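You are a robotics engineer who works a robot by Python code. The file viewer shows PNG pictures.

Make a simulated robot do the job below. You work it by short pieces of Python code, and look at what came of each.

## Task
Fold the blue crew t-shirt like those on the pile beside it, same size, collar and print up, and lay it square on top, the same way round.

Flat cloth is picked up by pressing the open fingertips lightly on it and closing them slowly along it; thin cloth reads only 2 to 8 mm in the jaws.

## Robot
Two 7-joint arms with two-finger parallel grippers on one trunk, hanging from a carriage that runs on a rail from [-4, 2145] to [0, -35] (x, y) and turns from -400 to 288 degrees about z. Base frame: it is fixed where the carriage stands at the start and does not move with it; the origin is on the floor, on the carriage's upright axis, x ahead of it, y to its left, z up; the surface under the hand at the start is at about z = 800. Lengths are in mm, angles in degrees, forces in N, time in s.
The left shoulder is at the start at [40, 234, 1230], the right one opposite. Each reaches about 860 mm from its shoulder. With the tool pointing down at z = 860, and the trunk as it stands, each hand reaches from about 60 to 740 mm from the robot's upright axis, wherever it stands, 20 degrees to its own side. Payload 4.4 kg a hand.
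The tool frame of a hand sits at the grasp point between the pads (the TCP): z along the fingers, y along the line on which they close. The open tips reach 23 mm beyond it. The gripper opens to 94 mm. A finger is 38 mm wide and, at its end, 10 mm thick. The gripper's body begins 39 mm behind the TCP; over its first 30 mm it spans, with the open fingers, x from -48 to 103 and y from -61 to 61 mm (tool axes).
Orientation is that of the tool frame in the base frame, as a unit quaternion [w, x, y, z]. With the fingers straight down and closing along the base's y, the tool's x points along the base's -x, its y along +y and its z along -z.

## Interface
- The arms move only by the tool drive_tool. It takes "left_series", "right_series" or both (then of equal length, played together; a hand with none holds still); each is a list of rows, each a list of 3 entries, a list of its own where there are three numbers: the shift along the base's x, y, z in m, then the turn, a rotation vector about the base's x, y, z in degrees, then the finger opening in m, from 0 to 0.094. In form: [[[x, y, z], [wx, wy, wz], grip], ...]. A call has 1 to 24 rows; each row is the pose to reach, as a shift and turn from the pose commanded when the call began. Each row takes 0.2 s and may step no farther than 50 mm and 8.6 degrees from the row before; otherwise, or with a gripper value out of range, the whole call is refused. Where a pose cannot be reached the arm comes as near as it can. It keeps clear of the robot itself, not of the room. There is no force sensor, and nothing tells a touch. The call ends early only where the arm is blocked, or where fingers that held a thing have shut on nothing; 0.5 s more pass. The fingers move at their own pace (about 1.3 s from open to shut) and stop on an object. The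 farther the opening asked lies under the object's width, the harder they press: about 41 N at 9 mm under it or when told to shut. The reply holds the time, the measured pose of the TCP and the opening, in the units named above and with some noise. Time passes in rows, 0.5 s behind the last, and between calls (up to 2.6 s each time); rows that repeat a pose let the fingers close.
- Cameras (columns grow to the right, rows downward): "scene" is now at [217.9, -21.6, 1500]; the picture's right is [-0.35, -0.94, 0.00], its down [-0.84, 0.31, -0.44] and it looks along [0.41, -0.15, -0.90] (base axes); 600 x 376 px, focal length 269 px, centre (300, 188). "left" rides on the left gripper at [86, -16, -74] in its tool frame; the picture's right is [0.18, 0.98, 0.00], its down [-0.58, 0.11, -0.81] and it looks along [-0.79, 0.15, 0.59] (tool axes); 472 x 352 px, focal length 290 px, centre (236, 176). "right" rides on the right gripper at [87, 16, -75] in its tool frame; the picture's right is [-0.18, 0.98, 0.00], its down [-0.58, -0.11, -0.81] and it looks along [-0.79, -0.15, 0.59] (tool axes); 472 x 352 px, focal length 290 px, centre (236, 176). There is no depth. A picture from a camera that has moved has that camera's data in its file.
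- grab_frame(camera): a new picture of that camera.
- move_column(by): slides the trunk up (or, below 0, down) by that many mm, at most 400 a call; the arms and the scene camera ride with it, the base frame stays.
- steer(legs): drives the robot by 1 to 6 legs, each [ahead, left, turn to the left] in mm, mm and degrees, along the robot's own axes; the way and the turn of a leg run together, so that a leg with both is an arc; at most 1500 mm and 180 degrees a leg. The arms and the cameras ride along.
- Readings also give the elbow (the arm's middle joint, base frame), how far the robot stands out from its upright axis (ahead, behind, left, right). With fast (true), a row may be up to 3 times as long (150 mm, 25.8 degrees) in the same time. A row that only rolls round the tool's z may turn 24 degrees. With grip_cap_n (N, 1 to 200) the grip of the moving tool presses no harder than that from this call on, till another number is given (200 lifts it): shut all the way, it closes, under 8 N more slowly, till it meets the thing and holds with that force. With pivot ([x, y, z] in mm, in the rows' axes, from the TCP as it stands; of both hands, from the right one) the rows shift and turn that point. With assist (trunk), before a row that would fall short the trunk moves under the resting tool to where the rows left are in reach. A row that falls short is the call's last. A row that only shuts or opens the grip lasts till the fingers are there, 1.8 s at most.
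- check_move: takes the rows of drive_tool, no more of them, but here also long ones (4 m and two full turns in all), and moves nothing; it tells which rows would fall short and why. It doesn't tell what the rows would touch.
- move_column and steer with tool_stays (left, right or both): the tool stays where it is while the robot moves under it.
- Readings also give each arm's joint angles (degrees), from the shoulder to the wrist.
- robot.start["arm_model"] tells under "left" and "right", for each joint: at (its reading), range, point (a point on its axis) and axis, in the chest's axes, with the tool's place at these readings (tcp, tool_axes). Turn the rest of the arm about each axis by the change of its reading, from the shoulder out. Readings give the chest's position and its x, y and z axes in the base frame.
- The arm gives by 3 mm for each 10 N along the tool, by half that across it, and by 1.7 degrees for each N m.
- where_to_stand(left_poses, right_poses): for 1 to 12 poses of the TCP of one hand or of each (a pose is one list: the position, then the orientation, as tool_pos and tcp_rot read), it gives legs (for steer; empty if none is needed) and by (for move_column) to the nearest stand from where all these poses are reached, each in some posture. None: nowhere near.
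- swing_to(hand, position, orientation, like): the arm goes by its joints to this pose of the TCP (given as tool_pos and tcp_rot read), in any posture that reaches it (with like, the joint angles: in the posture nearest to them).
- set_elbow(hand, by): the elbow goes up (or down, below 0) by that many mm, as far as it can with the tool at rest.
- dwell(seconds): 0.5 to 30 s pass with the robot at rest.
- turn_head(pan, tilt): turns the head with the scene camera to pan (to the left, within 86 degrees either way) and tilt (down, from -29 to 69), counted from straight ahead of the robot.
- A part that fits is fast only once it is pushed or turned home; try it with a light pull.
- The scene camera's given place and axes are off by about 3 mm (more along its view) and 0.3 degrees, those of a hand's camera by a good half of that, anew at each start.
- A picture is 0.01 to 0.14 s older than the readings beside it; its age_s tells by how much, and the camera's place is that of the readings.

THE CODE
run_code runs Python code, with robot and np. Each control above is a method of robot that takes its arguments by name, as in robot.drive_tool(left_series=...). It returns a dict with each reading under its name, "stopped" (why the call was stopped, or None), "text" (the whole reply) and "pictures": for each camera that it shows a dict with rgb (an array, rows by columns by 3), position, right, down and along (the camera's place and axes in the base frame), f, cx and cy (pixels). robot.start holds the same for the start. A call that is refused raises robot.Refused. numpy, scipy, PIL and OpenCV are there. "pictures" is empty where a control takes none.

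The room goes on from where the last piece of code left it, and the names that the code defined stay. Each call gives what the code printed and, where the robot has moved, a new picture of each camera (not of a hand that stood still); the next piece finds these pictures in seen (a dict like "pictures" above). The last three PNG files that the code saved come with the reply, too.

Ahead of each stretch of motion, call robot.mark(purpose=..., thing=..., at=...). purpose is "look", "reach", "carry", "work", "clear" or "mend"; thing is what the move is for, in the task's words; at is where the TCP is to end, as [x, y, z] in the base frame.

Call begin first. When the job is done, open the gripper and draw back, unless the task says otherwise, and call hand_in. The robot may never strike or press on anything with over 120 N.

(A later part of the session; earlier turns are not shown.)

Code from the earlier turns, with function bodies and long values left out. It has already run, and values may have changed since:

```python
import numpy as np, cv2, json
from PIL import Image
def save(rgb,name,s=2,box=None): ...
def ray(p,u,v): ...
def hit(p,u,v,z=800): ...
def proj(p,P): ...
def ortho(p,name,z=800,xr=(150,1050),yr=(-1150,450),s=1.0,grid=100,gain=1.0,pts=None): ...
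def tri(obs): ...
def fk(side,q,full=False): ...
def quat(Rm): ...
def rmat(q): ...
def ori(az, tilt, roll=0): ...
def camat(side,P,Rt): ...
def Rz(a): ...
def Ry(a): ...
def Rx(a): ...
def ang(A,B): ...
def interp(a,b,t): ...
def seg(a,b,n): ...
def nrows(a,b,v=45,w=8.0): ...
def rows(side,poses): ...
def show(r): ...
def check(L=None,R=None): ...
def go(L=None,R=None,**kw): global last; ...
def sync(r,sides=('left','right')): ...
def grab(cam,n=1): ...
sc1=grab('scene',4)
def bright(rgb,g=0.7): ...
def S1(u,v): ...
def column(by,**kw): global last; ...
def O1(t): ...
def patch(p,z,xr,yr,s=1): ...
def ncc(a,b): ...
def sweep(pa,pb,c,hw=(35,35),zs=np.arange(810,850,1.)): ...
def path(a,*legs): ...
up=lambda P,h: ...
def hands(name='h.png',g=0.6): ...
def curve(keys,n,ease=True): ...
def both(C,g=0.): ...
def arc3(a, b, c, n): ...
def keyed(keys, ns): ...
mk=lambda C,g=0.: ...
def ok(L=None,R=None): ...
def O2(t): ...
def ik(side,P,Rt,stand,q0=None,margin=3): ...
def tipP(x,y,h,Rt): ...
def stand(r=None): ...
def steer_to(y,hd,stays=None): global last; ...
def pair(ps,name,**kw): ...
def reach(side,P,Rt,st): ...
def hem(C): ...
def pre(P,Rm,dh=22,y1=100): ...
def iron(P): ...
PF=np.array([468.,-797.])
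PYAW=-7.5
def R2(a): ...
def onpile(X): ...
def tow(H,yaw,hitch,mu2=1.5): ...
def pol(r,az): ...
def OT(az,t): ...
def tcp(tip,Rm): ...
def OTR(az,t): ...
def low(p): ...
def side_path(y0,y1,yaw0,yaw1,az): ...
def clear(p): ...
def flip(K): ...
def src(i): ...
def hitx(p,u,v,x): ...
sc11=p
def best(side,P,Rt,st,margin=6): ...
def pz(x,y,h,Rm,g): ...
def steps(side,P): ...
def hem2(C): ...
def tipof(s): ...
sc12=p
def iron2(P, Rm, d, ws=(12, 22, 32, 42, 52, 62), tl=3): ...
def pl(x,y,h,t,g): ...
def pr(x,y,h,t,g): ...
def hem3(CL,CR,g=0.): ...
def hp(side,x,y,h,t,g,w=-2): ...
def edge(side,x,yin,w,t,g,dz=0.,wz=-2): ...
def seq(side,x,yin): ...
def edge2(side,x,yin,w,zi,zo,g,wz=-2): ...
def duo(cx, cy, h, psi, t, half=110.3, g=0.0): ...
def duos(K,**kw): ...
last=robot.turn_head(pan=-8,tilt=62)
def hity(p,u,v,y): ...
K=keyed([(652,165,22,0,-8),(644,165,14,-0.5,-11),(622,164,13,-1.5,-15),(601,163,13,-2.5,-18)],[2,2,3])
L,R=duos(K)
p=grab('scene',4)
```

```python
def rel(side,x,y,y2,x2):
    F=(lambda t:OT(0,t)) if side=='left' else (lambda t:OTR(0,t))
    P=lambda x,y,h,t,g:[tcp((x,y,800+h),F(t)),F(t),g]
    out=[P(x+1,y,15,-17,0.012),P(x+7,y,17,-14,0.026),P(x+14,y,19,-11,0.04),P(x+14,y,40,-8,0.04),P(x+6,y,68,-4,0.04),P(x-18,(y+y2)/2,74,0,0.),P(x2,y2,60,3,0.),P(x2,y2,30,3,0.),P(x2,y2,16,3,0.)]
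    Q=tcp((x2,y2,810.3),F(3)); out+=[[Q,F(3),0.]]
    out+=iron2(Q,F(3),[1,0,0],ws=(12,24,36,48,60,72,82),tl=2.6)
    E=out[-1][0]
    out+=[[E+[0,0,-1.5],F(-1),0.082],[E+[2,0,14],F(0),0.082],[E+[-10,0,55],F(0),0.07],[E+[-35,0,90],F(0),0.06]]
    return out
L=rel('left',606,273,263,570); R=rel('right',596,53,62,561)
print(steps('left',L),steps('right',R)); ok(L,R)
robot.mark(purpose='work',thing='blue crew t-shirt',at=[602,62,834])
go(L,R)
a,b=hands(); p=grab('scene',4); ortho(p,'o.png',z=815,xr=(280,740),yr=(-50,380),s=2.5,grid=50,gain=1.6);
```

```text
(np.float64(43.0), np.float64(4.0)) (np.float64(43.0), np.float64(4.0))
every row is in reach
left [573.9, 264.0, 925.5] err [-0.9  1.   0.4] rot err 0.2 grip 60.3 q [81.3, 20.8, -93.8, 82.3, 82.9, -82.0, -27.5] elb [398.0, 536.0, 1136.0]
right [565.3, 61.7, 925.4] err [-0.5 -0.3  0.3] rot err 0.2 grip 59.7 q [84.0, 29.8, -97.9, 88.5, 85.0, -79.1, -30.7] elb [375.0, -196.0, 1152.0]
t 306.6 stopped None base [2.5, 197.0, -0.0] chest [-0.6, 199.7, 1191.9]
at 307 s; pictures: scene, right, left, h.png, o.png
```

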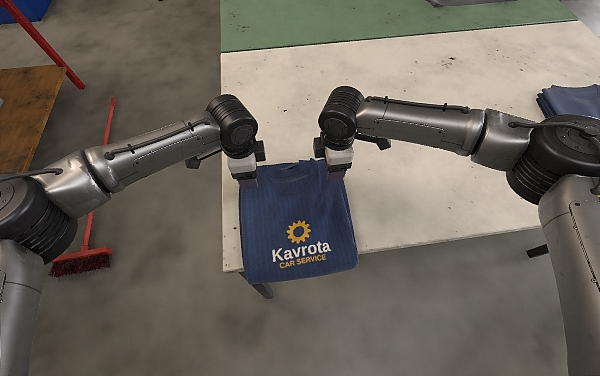

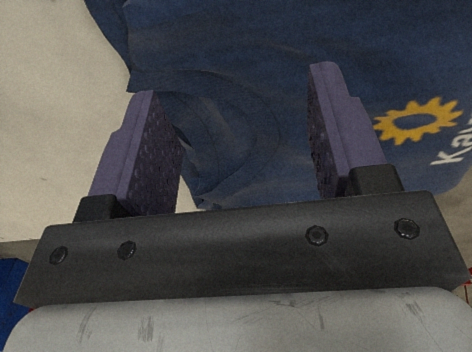

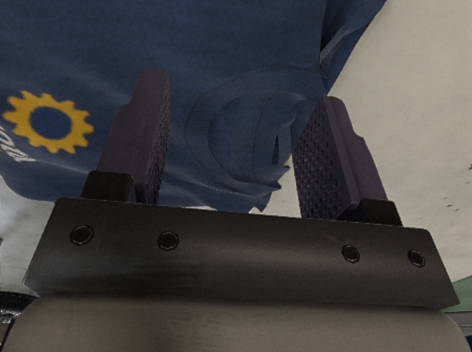

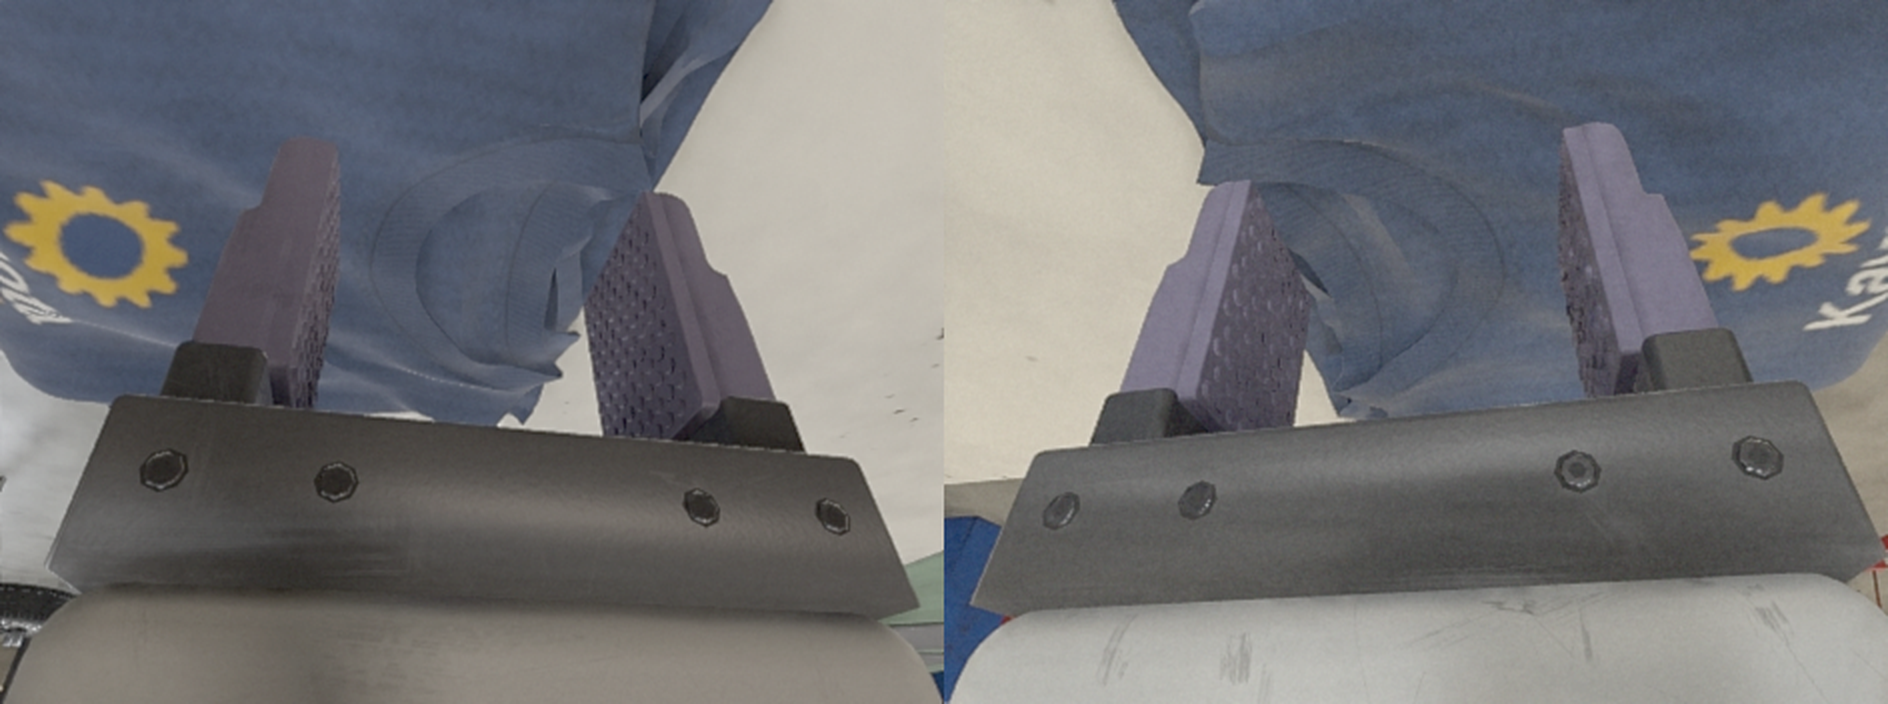

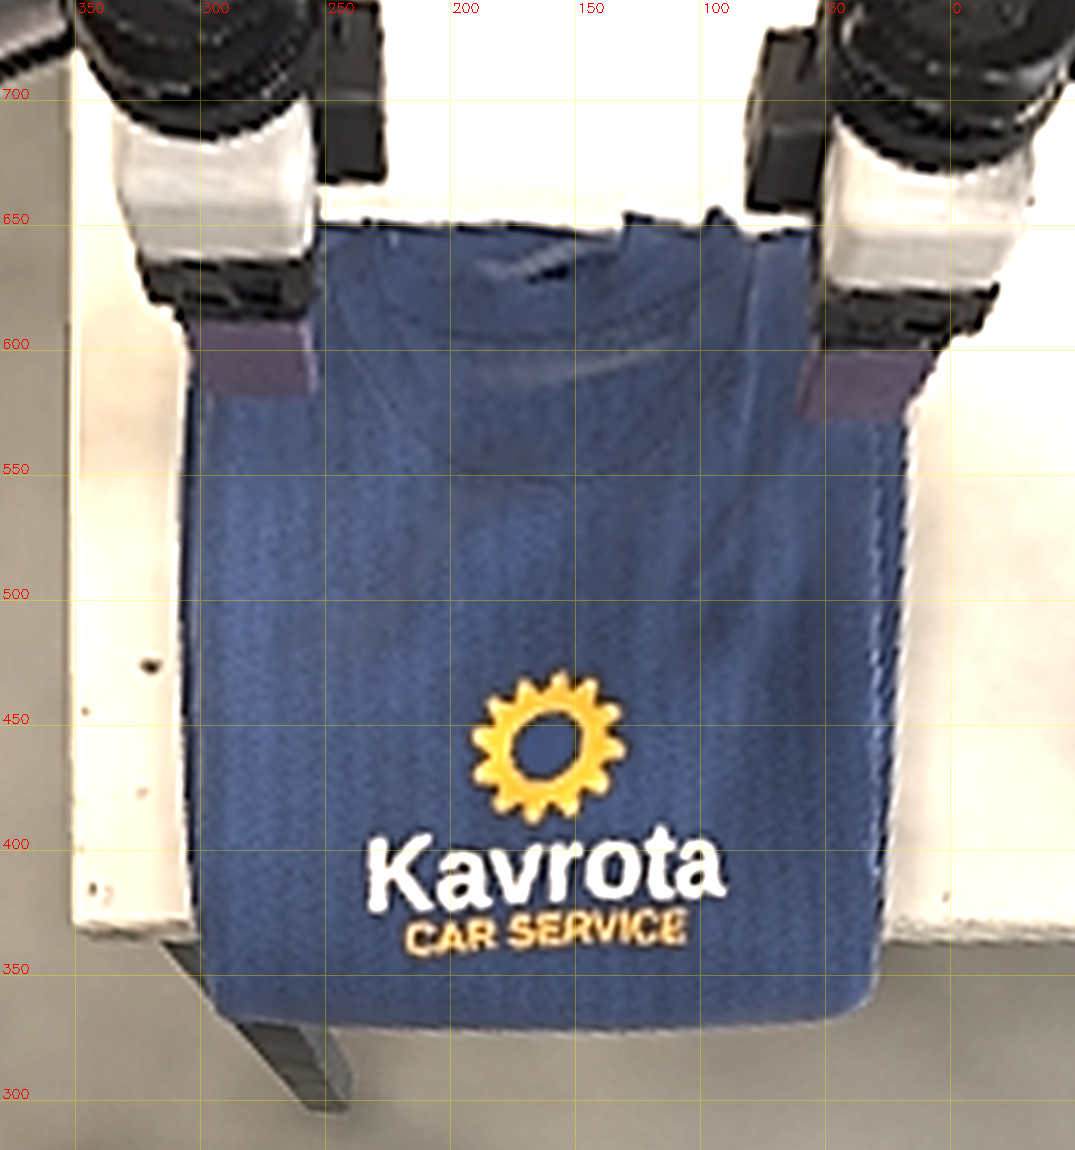

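```python
sc13=grab('scene',8)
def orthoR(p,z,O,yaw,ur=(-30,390),vr=(-165,165),s=2.4,gain=1.6,grid=50):
    us=np.arange(ur[1],ur[0],-1/s); vs=np.arange(vr[1],vr[0],-1/s); V,U=np.meshgrid(vs,us)
    XY=np.stack([U,V],-1)@R2(yaw).T+np.array(O); P=np.dstack([XY,np.full_like(U,z)])
    uv=proj(p,P).astype(np.float32)
    im=cv2.remap(np.ascontiguousarray(p['rgb']),uv[...,0]-0.5,uv[...,1]-0.5,cv2.INTER_CUBIC); im=np.clip(im*gain,0,255).astype(np.uint8); ov=im.copy()
    for u in range(0,ur[1],grid):
        r=int((ur[1]-u)*s); cv2.line(ov,(0,r),(im.shape[1],r),(255,255,0),1); cv2.putText(im,str(u),(2,r-2),0,0.45,(255,0,0),1)
    for v in range(-150,151,grid):
        c=int((vr[1]-v)*s); cv2.line(ov,(c,0),(c,im.shape[0]),(255,255,0),1)
    return cv2.addWeighted(im,0.75,ov,0.25,0)
cands=[(k,v) for k,v in globals().items() if isinstance(v,dict) and 'rgb' in v and v['rgb'].shape[1]==600]
for k,v in cands: print(k,np.round(v['position']),np.round(proj(v,np.array([645,-820,829.]))))
A=orthoR(sc13,820,(320,163),0,s=1.9); B=orthoR(sc12,829,PF,PYAW,s=1.9); C=orthoR(sc1,802,(806,-123),90,s=1.9)
Image.fromarray(np.hstack([A,B,C])).save('o.png')
```

```text
p [ 223.  190. 1464.] [606. 123.]
sc0 [ 218.  -22. 1500.] [479.  93.]
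sc1 [ 218.  -22. 1501.] [478.  93.]
sc2 [ 218.  -22. 1320.] [518.  44.]
sc3 [ 218.  -22. 1320.] [518.  44.]
sc [ 217.   50. 1431.] [510.  71.]
sc4 [ 218.  -22. 1320.] [518.  44.]
sc5 [ 218.  -22. 1320.] [518.  44.]
sc6 [ 123.   81. 1320.] [242. -25.]
sc7 [ 188.  110. 1320.] [401. -19.]
sc8 [ 194.   39. 1323.] [405.  -5.]
sc9 [ 217.   50. 1432.] [510.  71.]
sc10 [ 217.   50. 1431.] [510.  71.]
sc11 [ 218.   50. 1432.] [510.  71.]
sc12 [ 158. -182. 1348.] [441.  63.]
sc13 [ 223.  190. 1464.] [606. 123.]
at 307 s; pictures: o.png
```

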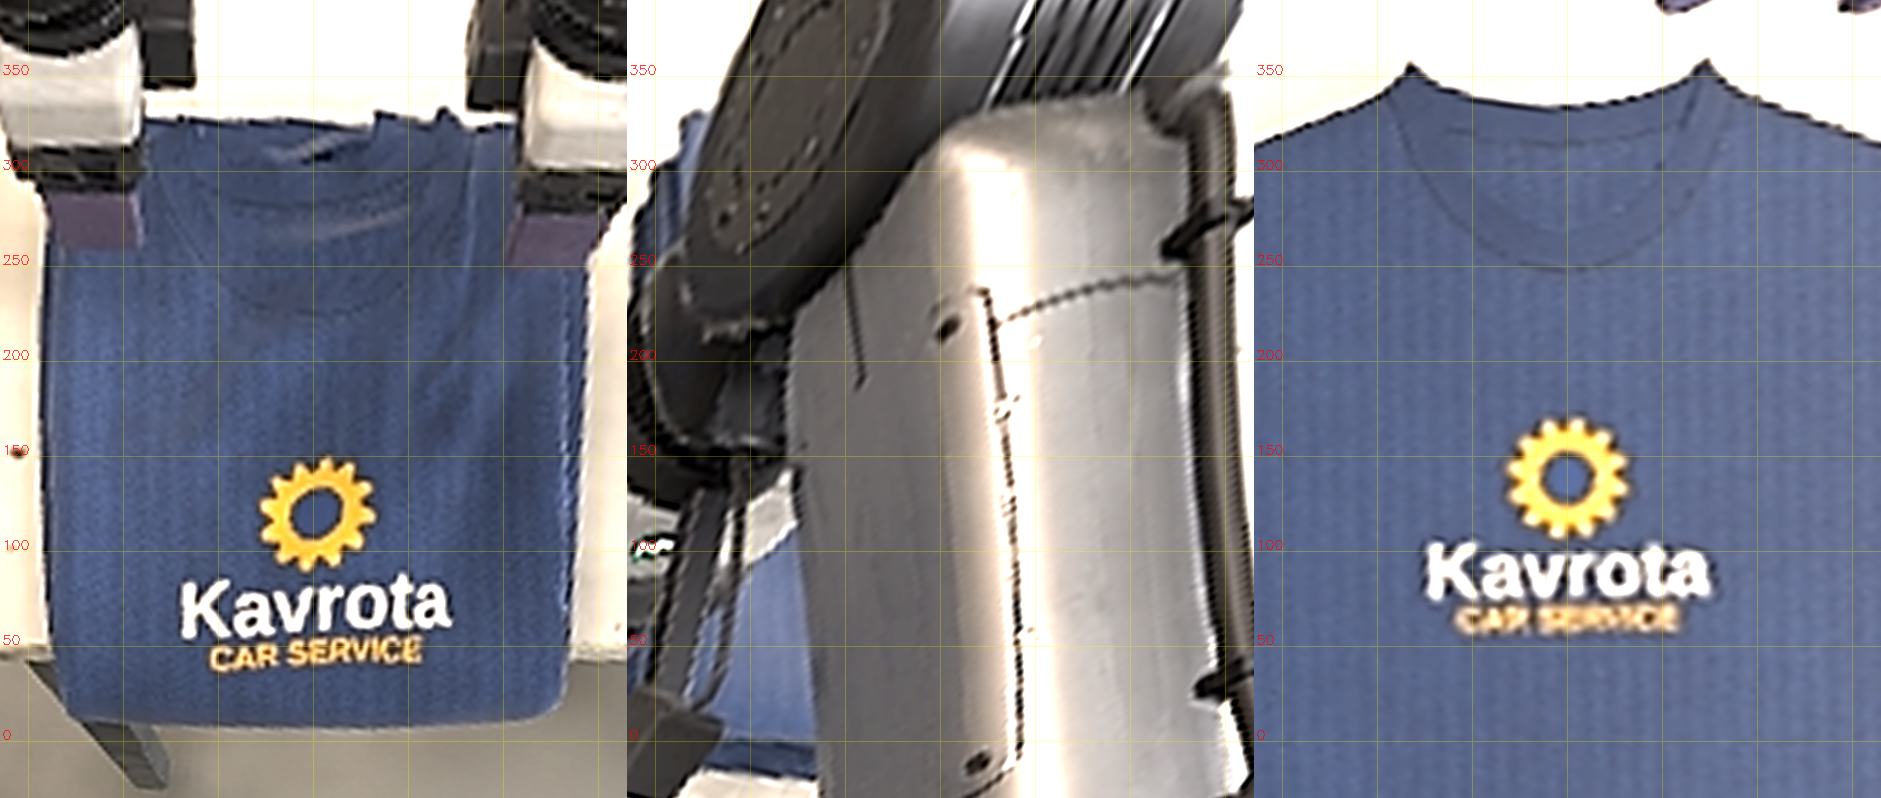

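```python
import inspect
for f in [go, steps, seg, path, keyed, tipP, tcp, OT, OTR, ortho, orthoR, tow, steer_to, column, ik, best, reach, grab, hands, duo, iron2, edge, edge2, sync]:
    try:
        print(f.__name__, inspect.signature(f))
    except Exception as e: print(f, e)
sc=grab('scene',4)
save(sc,'sc.png') if False else None
print(type(sc), sc.keys() if hasattr(sc,'keys') else '')
print(last['text'][:1500])
```

```text
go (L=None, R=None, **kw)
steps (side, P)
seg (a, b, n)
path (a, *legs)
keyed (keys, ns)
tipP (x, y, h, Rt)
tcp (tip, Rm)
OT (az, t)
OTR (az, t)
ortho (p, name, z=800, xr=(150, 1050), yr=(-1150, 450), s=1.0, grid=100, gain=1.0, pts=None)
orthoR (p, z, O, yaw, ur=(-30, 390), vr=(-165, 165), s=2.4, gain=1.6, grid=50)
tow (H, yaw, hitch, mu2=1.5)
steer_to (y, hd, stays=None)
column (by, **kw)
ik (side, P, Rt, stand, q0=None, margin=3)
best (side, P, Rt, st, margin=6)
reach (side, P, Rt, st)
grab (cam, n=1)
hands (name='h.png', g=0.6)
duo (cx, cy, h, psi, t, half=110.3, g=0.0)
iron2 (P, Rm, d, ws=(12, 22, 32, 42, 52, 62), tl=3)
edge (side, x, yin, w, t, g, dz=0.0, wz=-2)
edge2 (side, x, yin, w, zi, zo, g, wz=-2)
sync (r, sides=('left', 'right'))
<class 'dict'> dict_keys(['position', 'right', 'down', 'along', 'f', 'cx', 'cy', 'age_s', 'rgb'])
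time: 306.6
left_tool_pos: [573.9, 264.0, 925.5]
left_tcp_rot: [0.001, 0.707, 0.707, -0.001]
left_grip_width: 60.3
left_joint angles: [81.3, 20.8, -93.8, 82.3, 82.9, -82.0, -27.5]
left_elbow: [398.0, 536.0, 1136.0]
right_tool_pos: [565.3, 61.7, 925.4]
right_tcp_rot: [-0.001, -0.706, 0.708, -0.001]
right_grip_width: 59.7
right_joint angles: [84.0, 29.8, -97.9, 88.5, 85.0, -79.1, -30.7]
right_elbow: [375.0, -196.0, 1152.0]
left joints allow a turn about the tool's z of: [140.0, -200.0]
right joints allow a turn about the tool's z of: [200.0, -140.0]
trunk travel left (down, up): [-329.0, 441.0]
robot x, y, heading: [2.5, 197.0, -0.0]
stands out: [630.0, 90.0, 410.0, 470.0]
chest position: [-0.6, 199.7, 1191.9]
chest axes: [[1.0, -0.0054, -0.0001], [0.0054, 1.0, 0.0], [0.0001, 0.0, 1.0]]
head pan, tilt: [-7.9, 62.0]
at 307 s; pictures: none, as the robot has not moved
```

```python
for i in range(0,3):
    pass
import types
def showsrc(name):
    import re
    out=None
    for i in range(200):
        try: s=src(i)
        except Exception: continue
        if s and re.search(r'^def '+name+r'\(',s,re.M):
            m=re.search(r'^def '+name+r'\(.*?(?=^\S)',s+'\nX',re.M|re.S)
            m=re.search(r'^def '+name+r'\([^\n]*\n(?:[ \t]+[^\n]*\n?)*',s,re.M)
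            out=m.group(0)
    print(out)
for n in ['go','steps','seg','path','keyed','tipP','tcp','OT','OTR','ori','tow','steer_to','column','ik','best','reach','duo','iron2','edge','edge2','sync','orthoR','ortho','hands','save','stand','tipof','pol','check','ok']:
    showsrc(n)
from PIL import Image
Image.fromarray(sc['rgb']).resize((1200,752),Image.LANCZOS).save('sc.png')
```

```text
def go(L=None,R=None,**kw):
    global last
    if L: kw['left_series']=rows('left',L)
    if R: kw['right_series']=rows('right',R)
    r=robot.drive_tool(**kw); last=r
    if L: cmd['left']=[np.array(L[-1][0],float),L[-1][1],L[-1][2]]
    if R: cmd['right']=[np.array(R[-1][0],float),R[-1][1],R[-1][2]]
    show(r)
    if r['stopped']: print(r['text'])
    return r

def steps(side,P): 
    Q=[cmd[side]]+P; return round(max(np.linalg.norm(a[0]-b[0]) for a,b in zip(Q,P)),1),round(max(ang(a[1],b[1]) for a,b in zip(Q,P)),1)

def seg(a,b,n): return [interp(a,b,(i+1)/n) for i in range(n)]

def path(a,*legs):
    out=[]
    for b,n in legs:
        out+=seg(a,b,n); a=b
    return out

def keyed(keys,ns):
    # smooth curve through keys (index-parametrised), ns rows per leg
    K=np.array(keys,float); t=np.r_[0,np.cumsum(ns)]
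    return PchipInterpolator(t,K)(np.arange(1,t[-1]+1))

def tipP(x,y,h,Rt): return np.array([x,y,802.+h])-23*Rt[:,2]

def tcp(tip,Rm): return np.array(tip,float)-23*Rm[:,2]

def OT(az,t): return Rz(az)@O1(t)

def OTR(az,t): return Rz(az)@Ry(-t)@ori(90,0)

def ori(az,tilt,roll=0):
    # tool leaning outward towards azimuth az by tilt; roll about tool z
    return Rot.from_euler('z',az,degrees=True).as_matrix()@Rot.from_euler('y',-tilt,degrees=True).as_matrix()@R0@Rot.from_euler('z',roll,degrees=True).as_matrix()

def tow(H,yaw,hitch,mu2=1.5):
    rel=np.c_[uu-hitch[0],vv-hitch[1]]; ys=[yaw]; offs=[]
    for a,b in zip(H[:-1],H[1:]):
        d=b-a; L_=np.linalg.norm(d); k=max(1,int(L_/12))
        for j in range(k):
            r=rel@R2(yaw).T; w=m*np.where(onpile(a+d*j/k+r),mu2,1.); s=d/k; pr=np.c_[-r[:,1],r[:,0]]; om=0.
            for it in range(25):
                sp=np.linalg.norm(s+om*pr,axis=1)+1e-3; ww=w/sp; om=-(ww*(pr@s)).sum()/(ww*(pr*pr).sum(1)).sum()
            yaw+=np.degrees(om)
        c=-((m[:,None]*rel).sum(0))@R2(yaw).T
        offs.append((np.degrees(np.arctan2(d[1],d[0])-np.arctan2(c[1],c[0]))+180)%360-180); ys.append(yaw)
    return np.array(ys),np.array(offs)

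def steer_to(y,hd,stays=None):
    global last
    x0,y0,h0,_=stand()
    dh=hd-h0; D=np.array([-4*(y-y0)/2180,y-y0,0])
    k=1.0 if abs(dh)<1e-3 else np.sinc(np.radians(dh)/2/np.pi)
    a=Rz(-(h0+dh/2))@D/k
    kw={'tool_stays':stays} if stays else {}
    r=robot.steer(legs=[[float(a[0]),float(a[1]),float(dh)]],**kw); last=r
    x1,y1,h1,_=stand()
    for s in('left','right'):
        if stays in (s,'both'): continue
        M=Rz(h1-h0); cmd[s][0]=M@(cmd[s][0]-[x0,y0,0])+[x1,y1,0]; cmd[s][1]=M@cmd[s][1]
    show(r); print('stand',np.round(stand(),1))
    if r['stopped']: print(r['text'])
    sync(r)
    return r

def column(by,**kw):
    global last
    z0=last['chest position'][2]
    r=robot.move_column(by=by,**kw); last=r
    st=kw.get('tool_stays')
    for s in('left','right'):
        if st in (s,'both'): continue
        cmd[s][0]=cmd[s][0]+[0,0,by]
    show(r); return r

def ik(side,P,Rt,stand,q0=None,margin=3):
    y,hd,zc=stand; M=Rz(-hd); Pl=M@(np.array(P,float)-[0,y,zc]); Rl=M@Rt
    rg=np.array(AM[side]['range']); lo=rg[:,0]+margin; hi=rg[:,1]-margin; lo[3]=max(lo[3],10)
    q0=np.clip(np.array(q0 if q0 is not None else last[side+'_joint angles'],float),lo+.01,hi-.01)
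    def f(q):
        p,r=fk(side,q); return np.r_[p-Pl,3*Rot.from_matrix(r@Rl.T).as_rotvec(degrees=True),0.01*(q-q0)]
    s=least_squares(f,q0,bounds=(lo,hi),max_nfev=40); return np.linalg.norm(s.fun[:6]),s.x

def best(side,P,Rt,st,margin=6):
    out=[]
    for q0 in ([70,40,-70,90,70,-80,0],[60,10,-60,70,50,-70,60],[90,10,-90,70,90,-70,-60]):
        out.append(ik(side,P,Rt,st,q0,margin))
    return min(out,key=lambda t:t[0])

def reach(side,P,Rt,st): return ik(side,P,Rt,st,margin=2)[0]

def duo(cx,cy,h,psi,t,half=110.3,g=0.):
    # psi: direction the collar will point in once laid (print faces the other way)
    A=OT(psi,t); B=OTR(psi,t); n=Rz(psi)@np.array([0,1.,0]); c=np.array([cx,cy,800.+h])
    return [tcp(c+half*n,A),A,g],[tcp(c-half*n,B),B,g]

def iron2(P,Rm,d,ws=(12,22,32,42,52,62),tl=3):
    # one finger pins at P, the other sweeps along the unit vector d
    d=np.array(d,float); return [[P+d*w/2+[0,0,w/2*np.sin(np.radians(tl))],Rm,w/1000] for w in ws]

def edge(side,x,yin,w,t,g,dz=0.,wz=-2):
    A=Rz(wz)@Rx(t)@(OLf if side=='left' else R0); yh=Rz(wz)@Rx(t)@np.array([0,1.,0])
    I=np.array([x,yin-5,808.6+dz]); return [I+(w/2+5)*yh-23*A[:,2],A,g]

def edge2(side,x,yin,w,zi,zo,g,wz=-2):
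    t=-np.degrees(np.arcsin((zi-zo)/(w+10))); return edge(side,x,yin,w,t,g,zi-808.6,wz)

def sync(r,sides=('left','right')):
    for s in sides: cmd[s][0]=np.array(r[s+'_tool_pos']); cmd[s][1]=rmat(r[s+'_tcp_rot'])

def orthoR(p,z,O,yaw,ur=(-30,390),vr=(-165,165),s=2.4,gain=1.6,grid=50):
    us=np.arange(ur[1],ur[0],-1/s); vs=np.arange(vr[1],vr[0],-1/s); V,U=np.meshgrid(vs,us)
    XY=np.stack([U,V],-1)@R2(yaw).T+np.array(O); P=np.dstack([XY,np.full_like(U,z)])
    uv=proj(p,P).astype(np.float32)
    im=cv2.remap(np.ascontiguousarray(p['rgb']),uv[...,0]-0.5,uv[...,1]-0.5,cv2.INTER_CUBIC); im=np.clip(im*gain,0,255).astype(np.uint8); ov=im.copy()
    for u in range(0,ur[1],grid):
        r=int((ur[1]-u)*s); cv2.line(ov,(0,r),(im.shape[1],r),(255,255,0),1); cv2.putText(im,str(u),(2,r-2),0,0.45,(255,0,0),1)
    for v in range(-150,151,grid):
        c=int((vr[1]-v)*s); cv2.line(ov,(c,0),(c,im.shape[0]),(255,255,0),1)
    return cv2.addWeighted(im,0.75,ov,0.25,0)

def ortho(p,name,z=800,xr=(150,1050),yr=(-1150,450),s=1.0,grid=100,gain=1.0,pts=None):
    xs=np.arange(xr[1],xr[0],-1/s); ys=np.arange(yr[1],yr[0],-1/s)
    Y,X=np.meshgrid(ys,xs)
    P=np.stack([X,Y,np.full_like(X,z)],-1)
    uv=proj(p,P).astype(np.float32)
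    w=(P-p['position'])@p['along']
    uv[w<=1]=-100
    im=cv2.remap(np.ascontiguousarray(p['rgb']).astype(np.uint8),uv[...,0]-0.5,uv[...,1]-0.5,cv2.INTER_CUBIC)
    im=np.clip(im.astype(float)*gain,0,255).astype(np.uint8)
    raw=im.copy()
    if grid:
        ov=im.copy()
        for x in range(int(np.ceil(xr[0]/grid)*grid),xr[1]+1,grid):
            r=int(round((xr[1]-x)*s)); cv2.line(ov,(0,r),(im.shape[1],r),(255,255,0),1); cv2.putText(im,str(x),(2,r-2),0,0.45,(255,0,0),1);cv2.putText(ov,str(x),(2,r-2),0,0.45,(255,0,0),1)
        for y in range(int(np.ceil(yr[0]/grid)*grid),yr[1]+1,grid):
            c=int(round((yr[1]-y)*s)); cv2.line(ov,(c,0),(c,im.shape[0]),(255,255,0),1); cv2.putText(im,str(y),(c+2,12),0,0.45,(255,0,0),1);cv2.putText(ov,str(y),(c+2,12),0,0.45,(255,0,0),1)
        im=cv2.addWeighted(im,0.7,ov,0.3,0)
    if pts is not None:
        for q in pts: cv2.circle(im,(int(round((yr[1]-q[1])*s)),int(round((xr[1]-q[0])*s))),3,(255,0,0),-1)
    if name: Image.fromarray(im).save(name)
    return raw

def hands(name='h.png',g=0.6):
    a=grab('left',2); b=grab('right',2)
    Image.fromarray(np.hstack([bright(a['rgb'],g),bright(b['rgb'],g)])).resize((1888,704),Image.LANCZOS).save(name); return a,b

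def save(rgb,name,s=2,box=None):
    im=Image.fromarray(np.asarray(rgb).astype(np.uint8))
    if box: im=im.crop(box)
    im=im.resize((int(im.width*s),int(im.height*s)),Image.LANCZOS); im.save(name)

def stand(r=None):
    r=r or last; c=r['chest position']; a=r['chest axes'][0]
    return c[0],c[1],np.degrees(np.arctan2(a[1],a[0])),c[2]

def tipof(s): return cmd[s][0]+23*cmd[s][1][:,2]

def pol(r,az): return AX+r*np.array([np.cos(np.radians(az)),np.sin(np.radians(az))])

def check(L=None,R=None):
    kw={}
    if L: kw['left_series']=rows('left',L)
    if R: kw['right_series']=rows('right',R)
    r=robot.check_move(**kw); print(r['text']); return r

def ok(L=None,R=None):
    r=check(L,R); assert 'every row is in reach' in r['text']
at 307 s; pictures: sc.png
```

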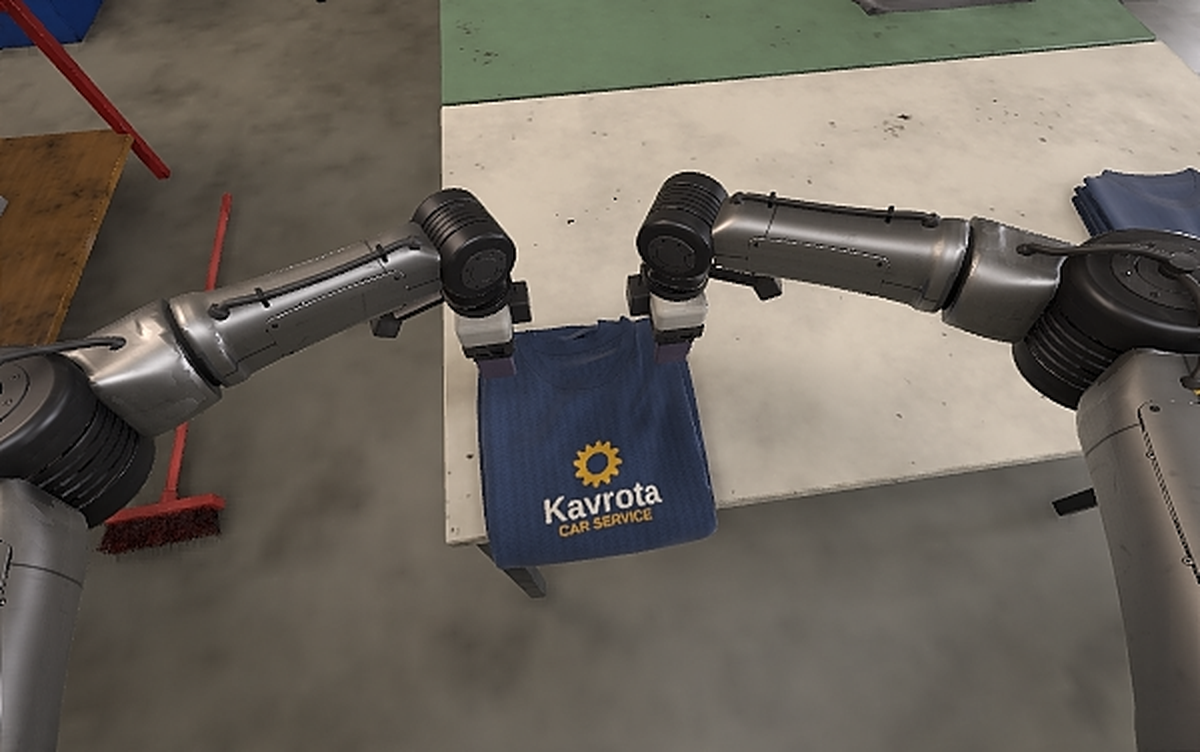

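```python
a=orthoR(sc,812,(330,163),0,ur=(-30,400),vr=(-180,180),s=2.0,gain=1.5)
b=orthoR(sc11,828,PF,PYAW,ur=(-30,400),vr=(-180,180),s=2.0,gain=1.5)
Image.fromarray(np.hstack([a,b])).save('cmp.png')
hl,hr=hands('h.png')
save(sc11['rgb'],'sc11.png',2)
```

```text
at 307 s; pictures: cmp.png, h.png, sc11.png
```

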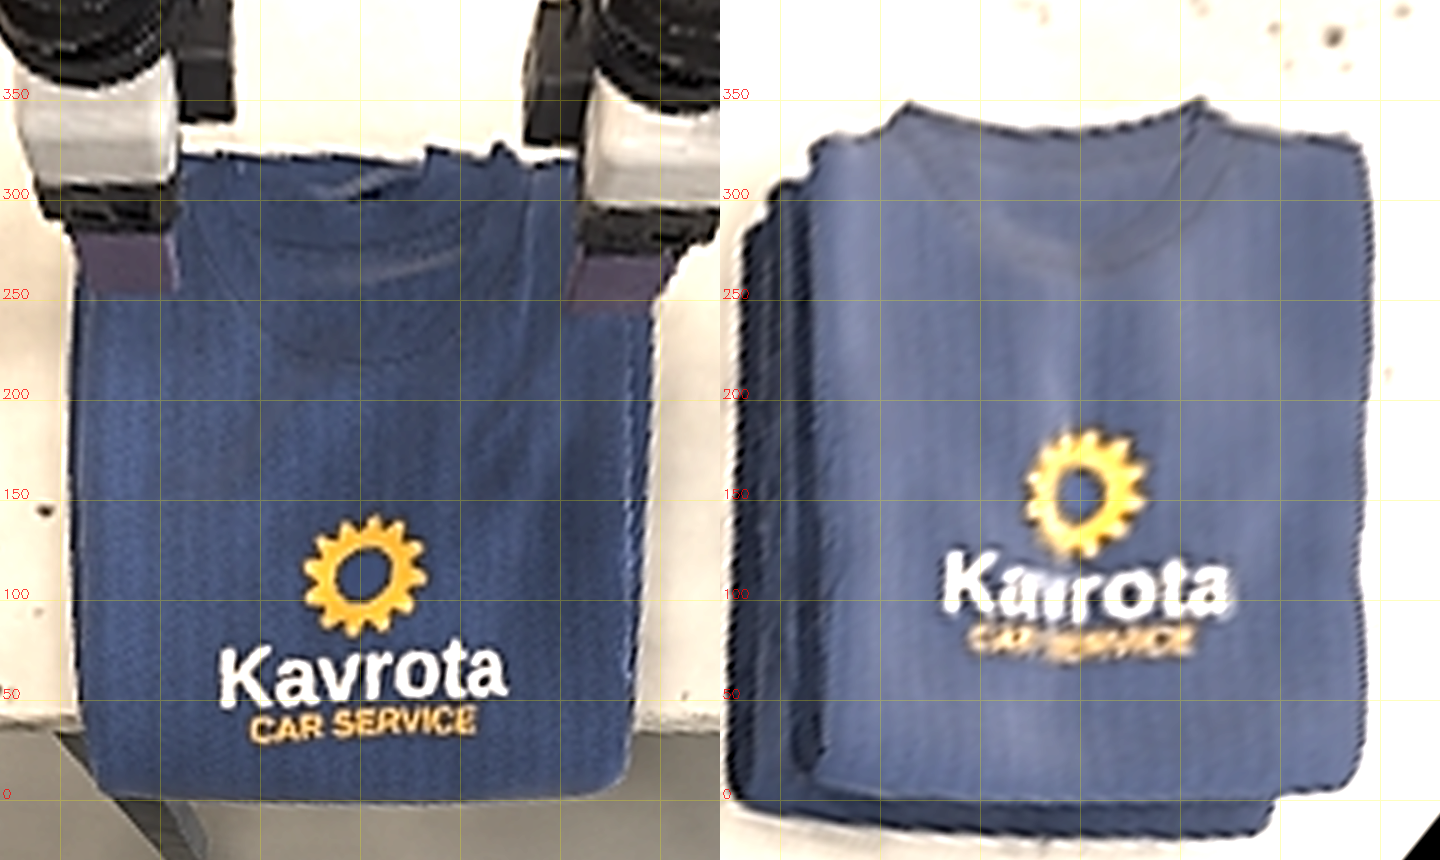

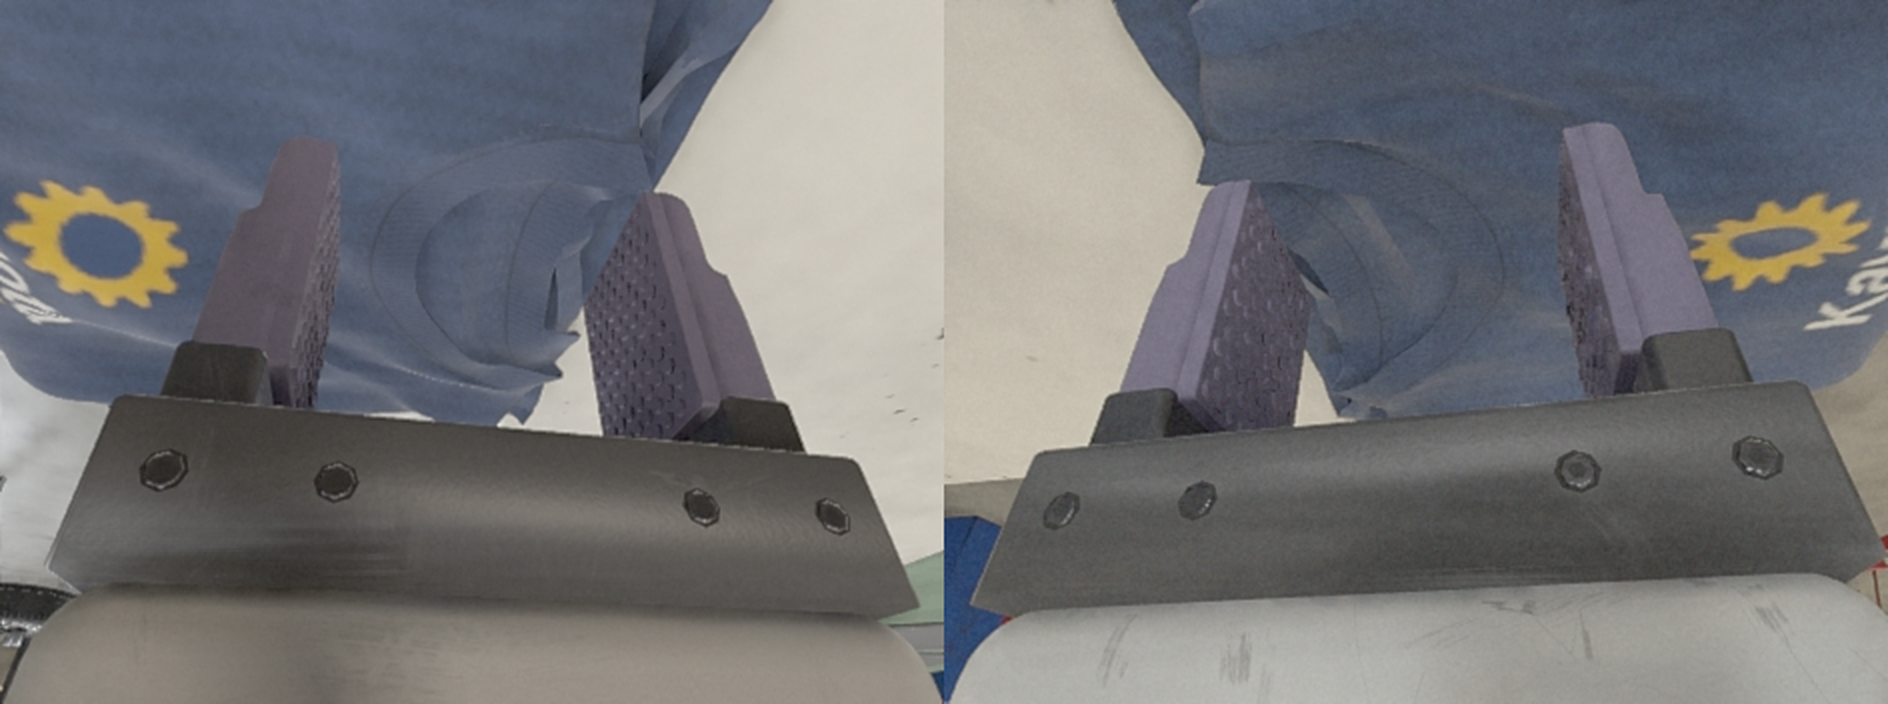

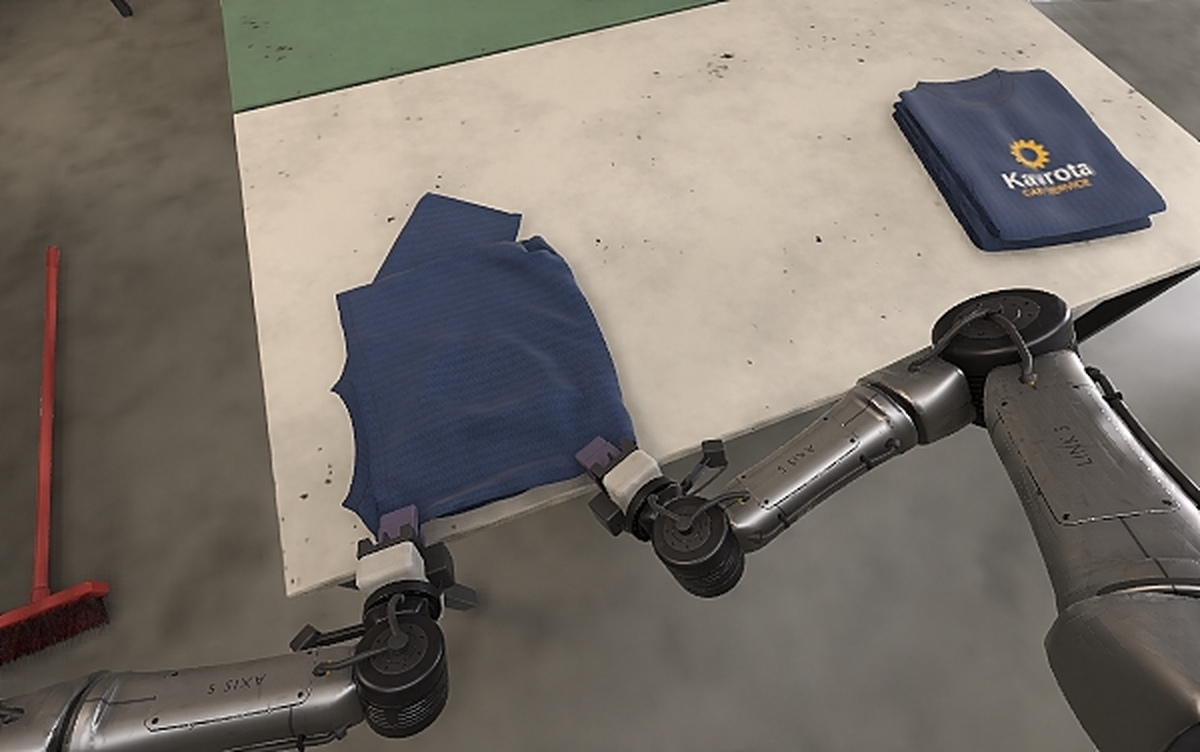

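```python
hl=grab('left',6); hr=grab('right',6)
a=ortho(hl,None,z=812,xr=(520,700),yr=(-20,200),s=4,grid=0,gain=1.8)
ortho(hl,'oL.png',z=812,xr=(520,700),yr=(-20,200),s=4.5,grid=20,gain=1.9)
ortho(hr,'oR.png',z=812,xr=(520,700),yr=(130,350),s=4.5,grid=20,gain=1.9)
A=bright(hl['rgb'],0.55)[0:130,250:430]; B=bright(hr['rgb'],0.55)[0:130,50:230]
Image.fromarray(np.hstack([A,B])).resize((1800,650),Image.LANCZOS).save('z.png')
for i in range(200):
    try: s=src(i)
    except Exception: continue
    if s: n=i
print(n)
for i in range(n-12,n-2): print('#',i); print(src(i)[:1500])
```

```text
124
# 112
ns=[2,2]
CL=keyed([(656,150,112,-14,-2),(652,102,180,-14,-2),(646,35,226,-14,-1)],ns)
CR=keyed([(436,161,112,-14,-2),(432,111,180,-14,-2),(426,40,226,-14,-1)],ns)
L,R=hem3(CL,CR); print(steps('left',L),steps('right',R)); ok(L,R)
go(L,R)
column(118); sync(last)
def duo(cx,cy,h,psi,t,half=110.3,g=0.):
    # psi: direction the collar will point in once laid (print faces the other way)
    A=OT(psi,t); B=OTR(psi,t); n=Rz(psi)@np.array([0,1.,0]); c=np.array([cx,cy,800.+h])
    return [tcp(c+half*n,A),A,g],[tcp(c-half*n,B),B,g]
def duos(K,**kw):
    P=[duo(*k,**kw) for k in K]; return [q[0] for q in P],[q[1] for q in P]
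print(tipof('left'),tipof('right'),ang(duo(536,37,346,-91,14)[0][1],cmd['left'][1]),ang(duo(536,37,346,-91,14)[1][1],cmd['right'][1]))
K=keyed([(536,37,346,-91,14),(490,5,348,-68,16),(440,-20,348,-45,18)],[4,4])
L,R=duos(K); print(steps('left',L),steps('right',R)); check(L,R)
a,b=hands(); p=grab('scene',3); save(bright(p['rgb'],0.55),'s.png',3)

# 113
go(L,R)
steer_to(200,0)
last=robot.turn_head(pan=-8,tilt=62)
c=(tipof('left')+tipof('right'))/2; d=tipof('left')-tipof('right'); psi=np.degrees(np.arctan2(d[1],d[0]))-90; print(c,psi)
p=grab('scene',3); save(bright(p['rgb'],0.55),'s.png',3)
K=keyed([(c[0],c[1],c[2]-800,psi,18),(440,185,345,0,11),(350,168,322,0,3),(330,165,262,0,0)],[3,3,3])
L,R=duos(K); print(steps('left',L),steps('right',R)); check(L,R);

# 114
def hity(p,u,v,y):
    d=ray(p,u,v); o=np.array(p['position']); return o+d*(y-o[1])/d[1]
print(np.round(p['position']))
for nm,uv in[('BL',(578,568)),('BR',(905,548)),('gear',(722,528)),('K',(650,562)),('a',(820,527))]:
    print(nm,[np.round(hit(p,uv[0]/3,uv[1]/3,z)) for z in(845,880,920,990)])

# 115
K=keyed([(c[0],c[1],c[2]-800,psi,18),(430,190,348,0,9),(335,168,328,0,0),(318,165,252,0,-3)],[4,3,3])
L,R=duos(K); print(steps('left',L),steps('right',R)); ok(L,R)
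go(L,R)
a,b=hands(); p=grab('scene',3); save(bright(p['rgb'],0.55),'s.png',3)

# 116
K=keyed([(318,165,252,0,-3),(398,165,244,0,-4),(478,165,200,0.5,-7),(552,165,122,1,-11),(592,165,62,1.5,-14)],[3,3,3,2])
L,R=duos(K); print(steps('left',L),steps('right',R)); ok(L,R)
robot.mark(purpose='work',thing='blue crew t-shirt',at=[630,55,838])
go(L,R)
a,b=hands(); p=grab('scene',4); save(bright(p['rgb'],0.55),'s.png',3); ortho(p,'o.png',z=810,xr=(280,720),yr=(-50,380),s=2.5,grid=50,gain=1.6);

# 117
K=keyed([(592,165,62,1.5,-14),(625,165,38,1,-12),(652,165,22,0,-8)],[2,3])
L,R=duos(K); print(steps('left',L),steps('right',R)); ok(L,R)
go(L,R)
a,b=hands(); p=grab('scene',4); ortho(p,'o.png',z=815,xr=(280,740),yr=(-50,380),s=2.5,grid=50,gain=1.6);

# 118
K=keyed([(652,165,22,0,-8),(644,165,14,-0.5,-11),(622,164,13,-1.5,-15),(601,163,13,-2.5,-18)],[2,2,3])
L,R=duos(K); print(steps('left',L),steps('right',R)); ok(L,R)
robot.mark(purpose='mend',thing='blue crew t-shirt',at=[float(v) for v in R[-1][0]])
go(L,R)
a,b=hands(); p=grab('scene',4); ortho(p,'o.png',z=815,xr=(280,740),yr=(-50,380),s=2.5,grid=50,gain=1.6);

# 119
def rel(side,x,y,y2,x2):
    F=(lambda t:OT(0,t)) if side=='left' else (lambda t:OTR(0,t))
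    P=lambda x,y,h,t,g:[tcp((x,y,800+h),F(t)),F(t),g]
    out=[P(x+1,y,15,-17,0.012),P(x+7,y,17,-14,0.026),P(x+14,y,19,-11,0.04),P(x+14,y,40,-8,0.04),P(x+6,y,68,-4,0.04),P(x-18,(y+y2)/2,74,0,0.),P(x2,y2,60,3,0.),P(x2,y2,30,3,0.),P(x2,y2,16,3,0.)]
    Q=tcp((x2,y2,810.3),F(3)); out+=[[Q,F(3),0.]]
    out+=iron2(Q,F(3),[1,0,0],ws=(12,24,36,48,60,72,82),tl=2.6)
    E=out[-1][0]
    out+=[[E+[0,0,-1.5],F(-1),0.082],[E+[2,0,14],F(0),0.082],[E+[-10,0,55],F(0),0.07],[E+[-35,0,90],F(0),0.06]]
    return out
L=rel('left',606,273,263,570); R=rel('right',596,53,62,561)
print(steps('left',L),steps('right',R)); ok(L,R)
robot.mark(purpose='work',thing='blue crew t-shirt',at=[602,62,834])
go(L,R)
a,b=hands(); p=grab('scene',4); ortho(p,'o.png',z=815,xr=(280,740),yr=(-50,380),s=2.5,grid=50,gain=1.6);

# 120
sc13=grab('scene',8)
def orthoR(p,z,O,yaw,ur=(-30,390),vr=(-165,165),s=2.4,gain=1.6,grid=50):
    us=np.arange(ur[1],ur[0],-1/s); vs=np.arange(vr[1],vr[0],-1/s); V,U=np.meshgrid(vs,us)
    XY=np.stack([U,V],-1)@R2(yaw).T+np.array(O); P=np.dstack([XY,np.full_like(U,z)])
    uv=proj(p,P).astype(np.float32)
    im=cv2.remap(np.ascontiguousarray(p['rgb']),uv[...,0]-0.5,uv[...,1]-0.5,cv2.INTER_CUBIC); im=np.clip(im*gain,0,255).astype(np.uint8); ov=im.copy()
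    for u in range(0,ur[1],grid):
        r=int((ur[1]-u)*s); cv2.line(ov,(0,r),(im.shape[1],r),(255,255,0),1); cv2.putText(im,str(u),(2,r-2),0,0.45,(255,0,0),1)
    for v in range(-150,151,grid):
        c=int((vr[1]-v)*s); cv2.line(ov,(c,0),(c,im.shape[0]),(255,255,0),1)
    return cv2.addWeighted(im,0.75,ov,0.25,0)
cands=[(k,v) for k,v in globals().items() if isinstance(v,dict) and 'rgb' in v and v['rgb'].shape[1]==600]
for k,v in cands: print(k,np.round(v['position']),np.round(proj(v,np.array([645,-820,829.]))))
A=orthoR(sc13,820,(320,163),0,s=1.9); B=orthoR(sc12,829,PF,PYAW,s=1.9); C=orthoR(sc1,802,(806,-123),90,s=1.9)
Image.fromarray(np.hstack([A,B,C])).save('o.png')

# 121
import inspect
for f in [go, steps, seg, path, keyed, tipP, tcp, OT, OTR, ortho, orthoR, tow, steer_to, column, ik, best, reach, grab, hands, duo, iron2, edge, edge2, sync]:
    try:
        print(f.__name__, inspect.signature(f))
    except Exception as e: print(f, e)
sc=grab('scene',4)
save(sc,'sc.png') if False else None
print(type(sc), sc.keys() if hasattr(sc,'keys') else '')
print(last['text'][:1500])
at 307 s; pictures: oL.png, oR.png, z.png
```

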